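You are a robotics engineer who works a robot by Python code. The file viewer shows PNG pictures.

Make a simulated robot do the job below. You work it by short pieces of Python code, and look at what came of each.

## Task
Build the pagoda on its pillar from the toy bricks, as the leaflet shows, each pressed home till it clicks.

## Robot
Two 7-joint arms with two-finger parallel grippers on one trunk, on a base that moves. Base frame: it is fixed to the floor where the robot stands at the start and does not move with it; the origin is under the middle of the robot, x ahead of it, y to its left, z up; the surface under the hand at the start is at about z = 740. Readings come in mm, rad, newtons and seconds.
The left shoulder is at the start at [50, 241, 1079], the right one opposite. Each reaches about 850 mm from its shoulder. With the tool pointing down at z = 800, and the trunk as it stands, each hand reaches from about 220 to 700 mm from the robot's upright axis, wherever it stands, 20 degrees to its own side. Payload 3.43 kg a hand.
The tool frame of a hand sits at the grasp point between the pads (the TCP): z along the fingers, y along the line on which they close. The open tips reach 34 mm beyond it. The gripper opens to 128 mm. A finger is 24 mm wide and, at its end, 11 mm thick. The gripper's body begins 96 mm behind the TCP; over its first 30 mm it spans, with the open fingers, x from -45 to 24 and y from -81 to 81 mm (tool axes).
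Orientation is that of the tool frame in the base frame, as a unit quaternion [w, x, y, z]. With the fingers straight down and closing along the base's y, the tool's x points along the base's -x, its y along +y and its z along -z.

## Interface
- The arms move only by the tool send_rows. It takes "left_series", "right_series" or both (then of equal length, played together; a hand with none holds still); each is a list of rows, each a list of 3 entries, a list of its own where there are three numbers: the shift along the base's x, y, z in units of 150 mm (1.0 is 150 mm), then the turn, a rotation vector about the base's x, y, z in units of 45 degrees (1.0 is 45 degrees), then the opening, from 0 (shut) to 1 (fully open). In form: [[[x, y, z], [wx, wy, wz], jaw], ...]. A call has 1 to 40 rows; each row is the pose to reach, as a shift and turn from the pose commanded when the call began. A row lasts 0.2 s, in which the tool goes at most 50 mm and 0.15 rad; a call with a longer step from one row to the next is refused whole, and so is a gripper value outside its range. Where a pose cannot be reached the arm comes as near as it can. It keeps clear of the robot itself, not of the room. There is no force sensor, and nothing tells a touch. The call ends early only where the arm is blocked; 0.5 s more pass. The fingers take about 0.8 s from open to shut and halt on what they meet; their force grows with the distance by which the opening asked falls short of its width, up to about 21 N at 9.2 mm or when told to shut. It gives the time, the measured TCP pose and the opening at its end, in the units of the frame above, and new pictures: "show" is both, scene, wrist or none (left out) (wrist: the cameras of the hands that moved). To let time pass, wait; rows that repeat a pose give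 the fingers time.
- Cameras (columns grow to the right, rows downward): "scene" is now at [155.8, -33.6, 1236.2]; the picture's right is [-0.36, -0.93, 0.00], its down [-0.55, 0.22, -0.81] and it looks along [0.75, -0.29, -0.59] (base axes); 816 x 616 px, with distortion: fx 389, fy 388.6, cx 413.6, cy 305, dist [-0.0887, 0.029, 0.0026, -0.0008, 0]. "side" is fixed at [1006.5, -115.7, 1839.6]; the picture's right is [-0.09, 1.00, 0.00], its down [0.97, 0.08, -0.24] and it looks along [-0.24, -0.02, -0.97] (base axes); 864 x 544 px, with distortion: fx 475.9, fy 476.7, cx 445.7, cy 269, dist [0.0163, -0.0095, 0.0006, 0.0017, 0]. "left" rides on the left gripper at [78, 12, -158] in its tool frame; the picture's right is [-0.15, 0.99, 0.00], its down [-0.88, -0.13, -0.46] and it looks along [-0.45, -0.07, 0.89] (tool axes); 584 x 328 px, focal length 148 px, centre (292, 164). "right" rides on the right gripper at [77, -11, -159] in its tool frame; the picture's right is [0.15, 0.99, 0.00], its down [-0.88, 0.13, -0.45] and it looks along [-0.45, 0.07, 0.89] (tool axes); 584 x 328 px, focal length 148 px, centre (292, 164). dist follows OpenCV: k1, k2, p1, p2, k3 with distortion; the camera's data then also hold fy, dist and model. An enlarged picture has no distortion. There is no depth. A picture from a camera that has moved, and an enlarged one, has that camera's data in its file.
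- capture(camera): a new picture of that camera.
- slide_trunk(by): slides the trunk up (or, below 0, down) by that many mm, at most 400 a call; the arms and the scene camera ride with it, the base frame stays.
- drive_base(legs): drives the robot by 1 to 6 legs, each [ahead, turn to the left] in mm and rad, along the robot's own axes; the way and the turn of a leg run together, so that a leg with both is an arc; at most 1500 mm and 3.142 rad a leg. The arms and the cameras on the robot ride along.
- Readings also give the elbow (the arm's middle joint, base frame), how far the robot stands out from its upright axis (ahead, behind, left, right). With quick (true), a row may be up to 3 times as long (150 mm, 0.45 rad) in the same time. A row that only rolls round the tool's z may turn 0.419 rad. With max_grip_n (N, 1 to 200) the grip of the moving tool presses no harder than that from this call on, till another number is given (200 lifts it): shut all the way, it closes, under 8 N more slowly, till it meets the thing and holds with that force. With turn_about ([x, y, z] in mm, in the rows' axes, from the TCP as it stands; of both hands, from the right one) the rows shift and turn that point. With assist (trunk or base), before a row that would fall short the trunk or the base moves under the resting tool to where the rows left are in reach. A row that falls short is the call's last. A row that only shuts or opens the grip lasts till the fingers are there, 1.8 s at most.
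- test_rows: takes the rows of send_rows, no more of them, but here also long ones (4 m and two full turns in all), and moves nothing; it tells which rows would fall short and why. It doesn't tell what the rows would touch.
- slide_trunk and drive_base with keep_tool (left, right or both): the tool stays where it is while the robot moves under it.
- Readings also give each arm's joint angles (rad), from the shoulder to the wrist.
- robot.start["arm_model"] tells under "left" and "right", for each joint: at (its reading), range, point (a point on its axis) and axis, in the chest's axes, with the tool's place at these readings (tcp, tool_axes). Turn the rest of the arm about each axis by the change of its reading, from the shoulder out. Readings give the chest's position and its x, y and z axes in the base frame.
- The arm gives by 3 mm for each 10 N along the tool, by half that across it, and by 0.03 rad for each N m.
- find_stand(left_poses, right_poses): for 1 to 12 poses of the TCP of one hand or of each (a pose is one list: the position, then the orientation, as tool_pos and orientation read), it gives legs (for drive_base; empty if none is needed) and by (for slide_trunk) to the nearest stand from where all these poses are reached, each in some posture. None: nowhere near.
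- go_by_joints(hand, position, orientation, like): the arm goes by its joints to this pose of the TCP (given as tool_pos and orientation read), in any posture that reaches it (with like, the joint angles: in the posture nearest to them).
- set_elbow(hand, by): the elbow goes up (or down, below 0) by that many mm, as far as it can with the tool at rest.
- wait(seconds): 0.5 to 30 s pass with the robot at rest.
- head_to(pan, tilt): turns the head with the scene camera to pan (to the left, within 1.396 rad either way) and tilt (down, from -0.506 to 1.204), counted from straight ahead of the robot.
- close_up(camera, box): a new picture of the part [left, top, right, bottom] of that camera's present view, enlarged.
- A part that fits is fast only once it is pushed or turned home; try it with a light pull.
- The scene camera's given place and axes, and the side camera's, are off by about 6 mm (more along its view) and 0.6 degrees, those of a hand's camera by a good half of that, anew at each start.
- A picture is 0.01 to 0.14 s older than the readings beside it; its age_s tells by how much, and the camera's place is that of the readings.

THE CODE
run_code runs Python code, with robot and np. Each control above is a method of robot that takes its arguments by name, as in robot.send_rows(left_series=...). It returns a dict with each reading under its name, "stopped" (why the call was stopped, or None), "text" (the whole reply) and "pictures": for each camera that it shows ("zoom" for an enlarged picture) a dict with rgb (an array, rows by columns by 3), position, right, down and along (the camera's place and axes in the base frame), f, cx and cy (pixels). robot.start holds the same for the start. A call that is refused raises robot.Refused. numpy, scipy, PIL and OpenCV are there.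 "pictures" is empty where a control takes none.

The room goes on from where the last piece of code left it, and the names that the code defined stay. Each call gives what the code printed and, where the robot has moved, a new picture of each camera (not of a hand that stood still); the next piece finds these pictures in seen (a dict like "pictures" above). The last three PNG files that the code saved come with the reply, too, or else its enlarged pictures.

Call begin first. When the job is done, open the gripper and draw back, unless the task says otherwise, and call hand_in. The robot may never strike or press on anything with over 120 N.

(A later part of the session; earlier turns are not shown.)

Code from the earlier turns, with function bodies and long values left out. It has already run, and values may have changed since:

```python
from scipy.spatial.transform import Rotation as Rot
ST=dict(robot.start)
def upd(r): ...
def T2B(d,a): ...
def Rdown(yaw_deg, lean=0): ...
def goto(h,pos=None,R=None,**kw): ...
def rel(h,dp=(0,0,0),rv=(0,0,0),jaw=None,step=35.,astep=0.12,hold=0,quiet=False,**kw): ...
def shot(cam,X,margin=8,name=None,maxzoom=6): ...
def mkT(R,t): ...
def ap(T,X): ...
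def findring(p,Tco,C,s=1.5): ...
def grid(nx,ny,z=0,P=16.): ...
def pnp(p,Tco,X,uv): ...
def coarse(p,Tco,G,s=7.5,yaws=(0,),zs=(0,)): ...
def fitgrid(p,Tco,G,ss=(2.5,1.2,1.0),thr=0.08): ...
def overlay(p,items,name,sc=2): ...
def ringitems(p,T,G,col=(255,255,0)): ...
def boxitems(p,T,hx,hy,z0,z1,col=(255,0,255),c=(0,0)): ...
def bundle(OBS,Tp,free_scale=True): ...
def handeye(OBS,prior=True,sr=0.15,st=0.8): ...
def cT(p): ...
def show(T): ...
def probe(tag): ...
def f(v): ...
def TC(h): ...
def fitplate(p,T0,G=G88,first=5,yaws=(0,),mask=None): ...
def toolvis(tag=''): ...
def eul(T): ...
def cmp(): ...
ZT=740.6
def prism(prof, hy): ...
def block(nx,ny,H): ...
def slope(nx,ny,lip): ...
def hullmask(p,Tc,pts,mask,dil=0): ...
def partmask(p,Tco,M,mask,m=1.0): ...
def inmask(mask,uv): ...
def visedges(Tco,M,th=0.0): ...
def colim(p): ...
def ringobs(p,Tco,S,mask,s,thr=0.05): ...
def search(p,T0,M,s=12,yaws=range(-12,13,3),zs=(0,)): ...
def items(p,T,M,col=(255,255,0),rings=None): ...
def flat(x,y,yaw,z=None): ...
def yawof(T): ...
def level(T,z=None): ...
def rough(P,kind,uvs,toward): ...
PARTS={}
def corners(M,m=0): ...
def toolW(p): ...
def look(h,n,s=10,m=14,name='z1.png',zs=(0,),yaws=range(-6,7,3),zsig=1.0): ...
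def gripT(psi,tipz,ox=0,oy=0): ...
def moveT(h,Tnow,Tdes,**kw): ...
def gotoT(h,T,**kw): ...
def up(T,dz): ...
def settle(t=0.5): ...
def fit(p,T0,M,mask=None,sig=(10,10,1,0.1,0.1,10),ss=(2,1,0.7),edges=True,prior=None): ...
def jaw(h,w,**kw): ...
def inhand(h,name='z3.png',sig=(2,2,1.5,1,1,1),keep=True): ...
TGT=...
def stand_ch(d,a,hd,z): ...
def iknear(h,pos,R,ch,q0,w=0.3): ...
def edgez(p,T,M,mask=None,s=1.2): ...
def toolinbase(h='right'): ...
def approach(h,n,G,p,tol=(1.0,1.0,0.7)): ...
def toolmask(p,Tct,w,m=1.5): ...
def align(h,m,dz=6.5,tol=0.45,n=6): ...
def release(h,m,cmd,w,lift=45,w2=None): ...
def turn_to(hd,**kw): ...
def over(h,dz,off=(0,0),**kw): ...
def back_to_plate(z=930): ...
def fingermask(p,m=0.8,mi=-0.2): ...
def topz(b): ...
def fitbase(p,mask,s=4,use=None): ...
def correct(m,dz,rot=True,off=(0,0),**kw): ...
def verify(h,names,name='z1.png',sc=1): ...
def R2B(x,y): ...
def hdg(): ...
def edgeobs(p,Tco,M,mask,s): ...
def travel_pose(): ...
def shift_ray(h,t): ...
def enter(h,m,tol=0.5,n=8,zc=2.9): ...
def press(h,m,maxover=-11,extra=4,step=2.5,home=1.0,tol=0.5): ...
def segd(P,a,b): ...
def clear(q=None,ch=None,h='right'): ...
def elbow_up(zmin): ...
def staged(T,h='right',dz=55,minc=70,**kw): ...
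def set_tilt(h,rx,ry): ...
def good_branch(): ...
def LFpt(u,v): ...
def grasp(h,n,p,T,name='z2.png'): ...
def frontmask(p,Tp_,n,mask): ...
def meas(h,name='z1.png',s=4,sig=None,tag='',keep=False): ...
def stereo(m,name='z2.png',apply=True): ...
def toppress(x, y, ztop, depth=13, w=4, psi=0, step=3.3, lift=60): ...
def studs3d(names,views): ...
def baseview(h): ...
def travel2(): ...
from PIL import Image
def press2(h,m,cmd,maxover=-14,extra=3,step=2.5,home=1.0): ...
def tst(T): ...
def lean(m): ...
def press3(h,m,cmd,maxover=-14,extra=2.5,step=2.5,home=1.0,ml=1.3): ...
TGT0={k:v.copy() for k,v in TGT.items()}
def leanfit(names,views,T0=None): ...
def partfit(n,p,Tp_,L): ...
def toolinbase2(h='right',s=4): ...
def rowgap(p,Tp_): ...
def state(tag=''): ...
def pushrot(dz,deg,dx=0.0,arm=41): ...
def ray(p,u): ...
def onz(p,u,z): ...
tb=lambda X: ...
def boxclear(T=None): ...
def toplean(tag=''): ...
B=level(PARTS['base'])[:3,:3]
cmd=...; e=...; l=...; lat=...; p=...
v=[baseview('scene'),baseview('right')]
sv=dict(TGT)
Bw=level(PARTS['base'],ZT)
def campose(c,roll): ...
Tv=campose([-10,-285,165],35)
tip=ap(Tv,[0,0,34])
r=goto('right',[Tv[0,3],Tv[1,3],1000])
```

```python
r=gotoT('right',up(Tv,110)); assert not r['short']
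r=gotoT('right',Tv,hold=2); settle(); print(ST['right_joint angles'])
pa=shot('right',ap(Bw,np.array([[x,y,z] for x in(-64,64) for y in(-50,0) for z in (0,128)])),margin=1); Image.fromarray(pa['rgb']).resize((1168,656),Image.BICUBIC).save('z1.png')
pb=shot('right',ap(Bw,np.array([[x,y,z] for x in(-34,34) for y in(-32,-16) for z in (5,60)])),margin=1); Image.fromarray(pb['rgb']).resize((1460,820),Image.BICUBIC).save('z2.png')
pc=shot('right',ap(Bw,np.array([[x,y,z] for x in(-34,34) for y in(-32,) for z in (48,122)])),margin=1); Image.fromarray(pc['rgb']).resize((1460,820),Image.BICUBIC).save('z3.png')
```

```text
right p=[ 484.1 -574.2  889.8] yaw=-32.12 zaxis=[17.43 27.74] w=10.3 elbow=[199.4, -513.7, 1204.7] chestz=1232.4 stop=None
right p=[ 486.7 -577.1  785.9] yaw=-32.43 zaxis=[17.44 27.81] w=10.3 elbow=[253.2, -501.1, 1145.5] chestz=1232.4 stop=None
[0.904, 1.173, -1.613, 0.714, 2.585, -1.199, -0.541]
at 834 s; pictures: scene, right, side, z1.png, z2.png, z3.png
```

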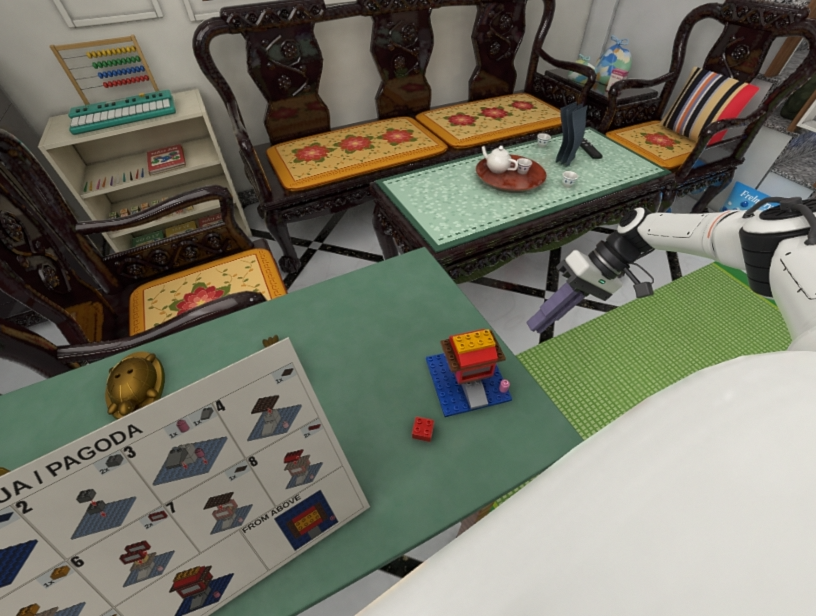

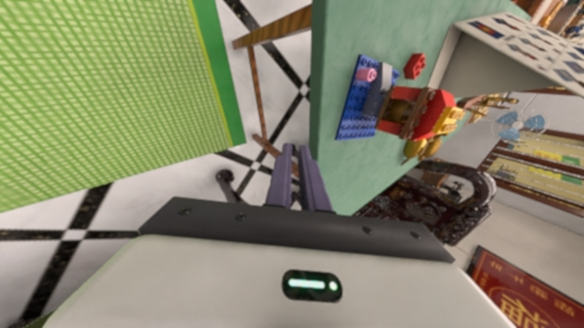

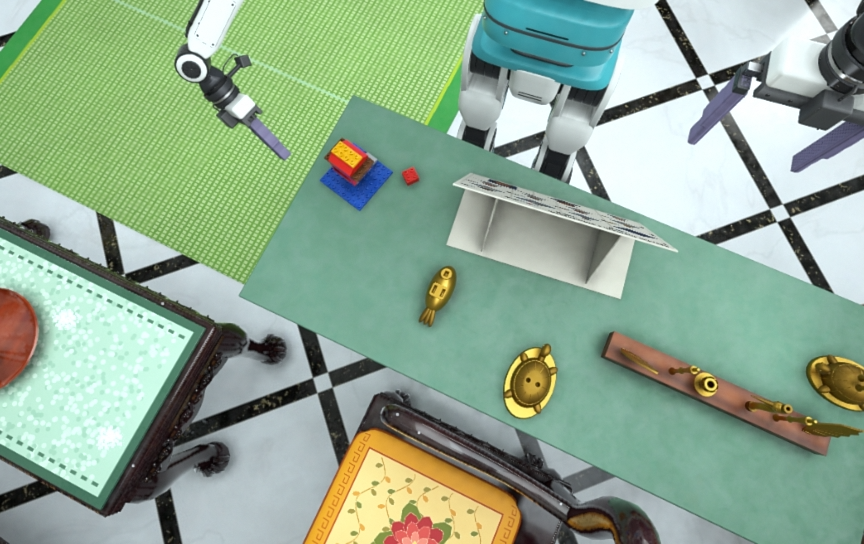

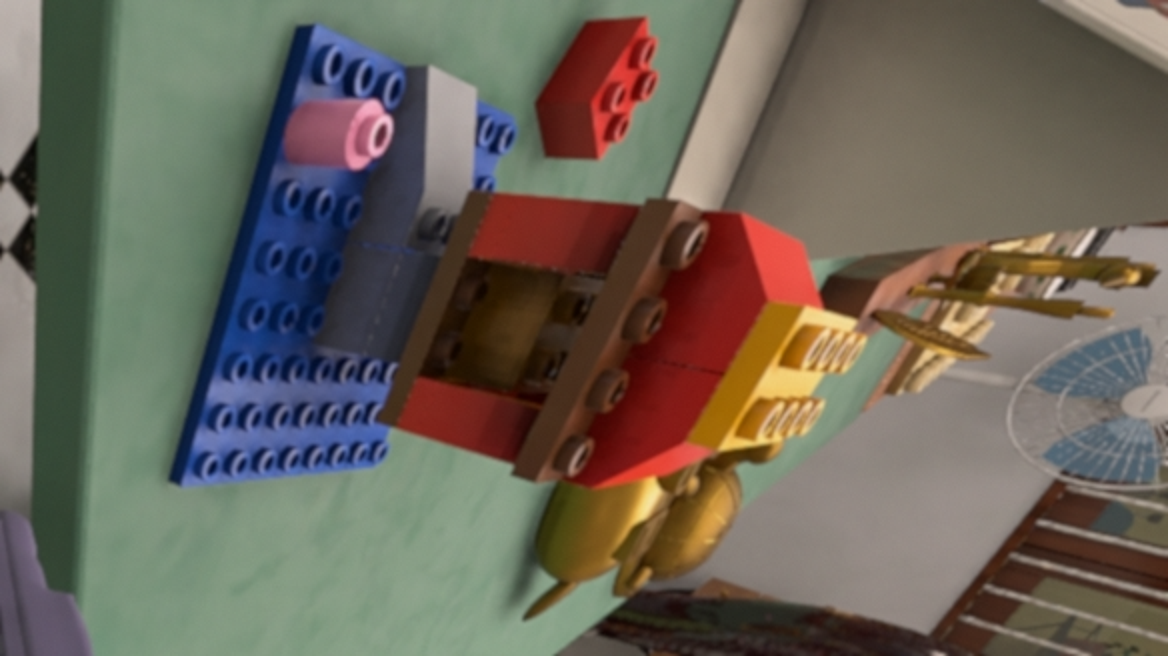

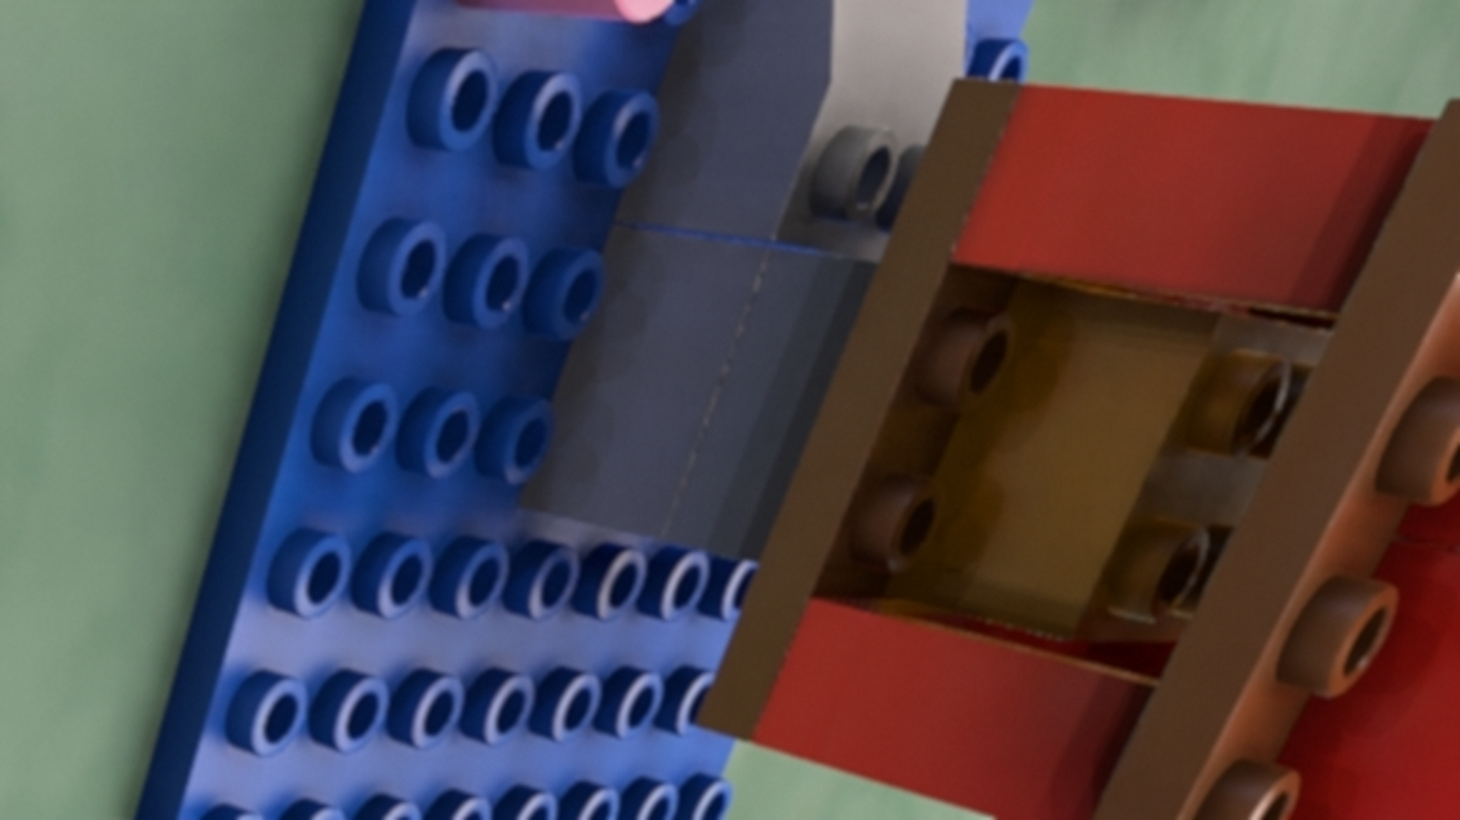

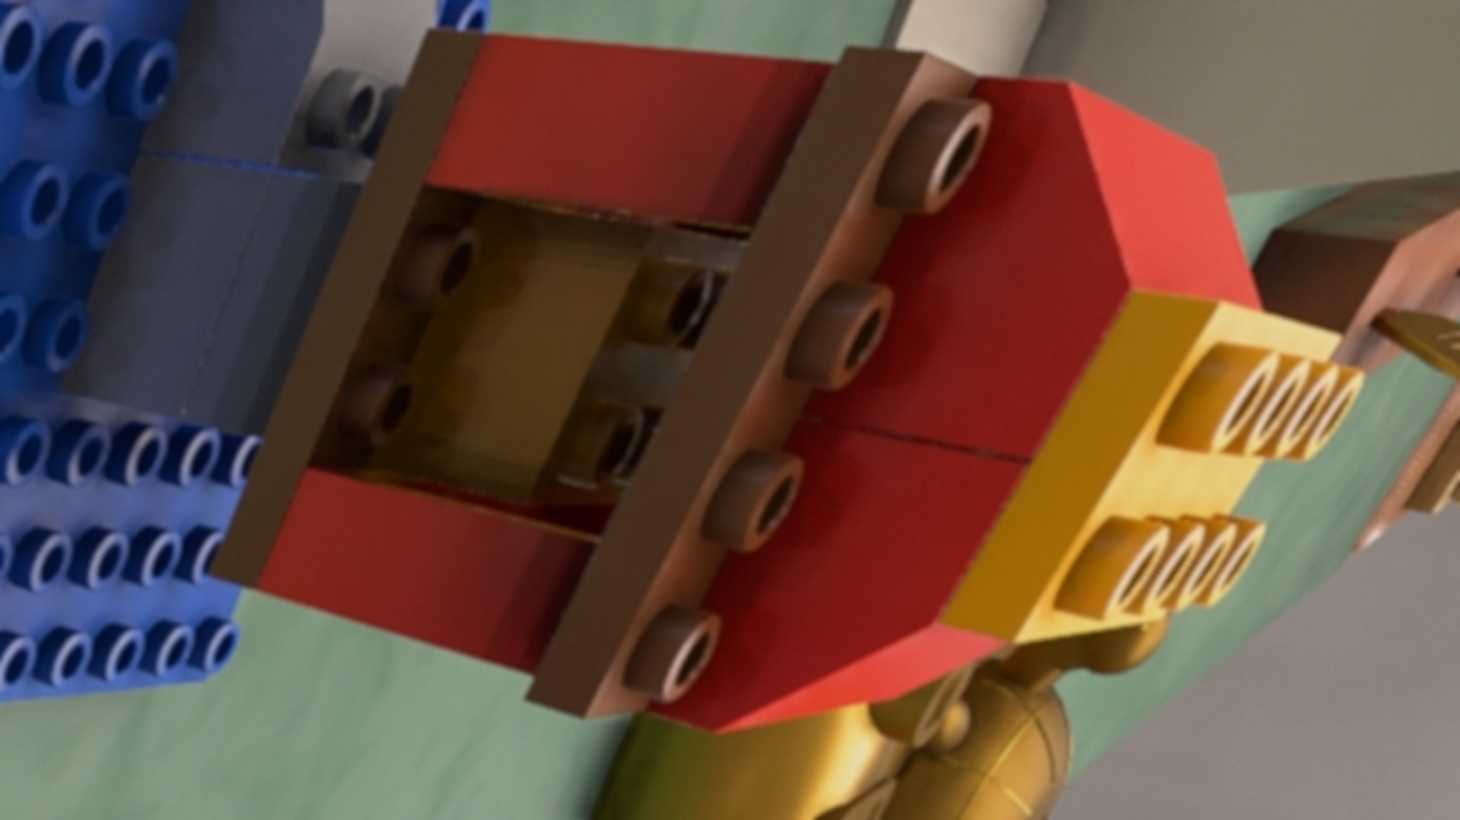

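```python
r=gotoT('right',up(Tv,120),quiet=True); assert not r['short']
r=goto('right',[Tv[0,3],Tv[1,3]-10,1060],Rdown(-40)); jaw('right',128)
upd(robot.wait(seconds=3))
a=robot.start['pictures']['side']['rgb']; b=robot.capture(camera='side')['pictures']['side']['rgb']
Image.fromarray(np.vstack([a,b])).save('z1.png')
r=robot.close_up(camera='scene',box=[190,310,560,590]); Image.fromarray(r['pictures']['zoom']['rgb']).save('z2.png')
p,Tp_=verify('scene',['y24','pink'],None)
print(ST['left_width'],ST['right_width'],ST['left_tool_pos'],ST['right_tool_pos'])
```

```text
right p=[ 486.2 -587.1 1058.3] yaw=-39.99 zaxis=[0.19 0.18] w=10.3 elbow=[199.2, -518.6, 1230.0] chestz=1232.4 stop=None
width 128.1 None
base [ 527.09 -384.18  740.92] eul [  0.    -0.01 -32.26] {'nr': 24, 'ne': 106, 'er': 0.03, 'ee': 0.07}
   y24 height over seat -0.19 {'nr': 8, 'ne': 55, 'er': 0.54, 'ee': 0.15} studs [-0.4, -0.4, -0.5, -0.6, -0.3, -0.3, -0.4, -0.5]
   pink height over seat 0.26 {'nr': 1, 'ne': 19, 'er': 0.09, 'ee': 0.14} studs [0.2]
127.9 128.1 [651.7, 258.8, 1257.3] [485.1, -587.2, 1058.1]
at 842 s; pictures: scene, right, side, z1.png, z2.png
```

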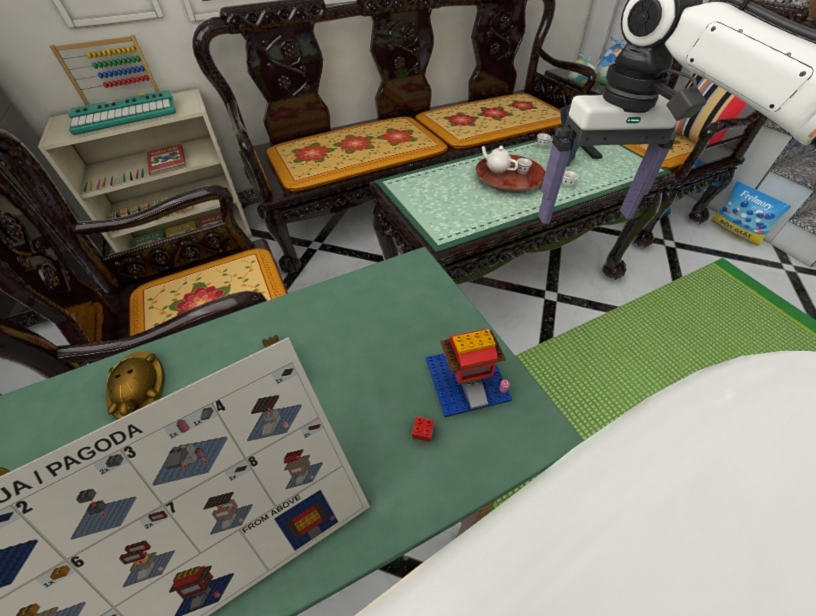

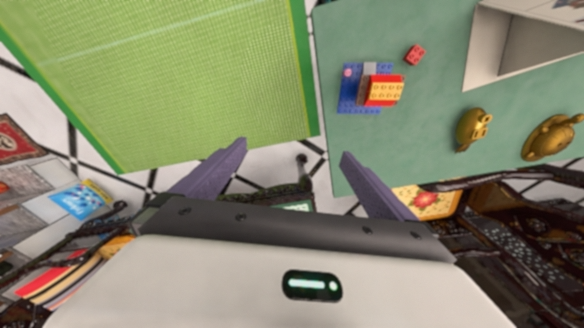

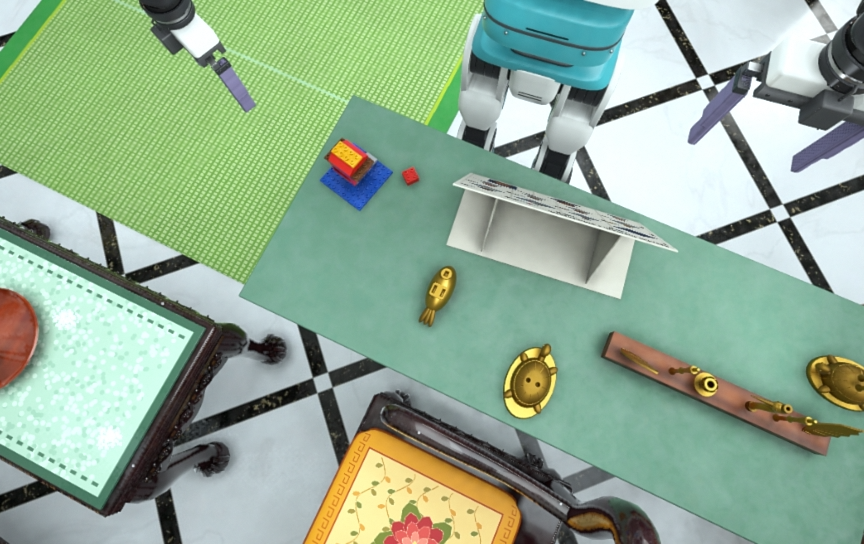

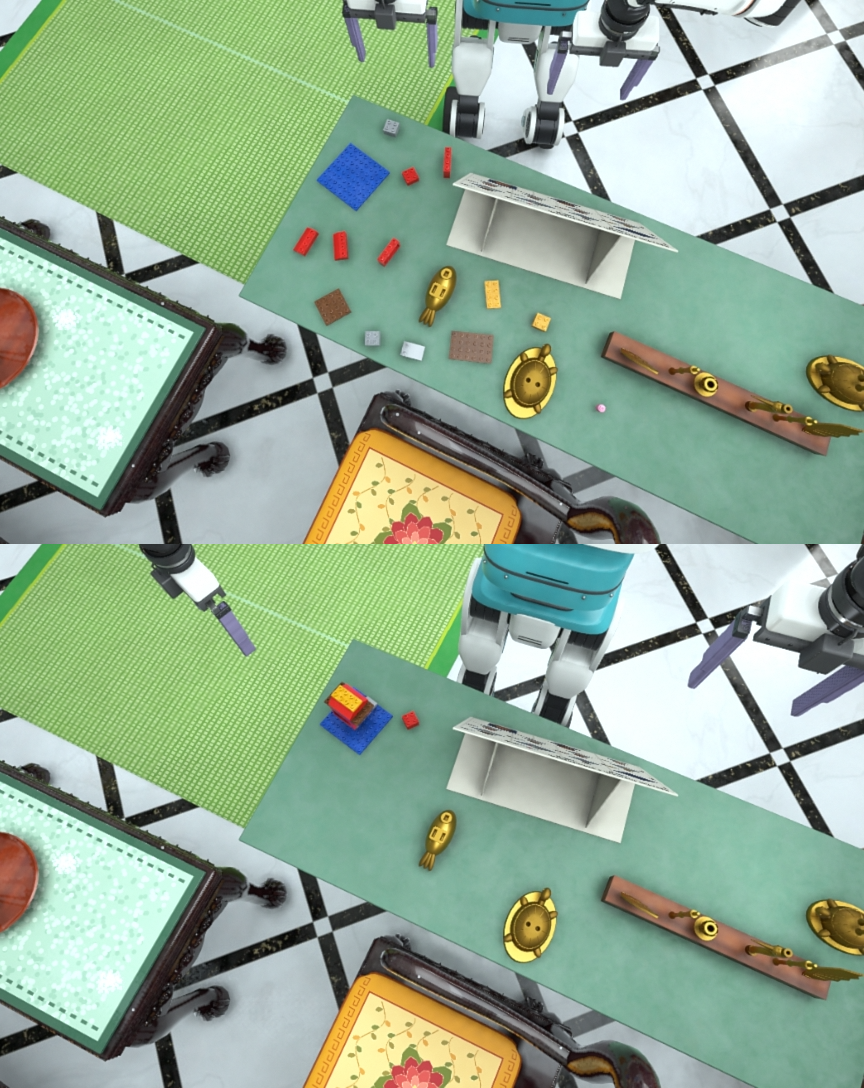

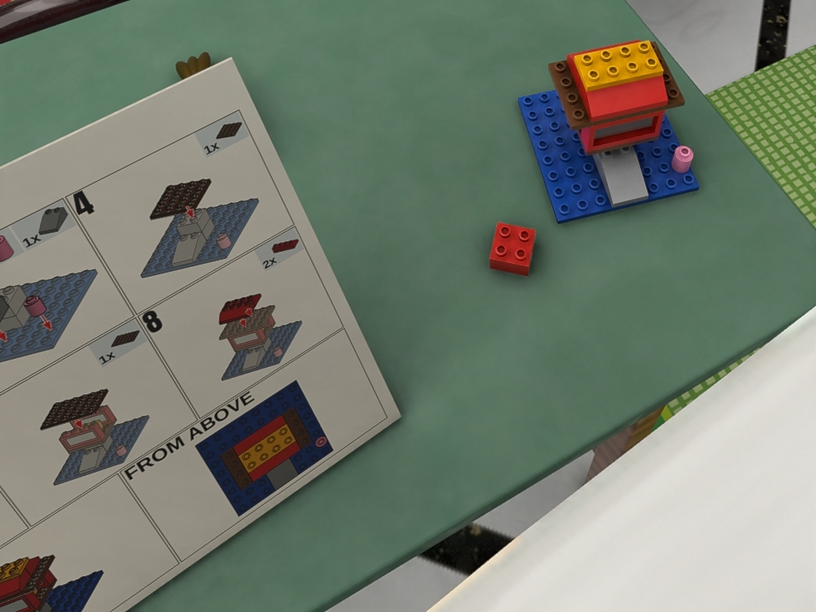

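Request:
hand_in()

```text
Handed in.
```

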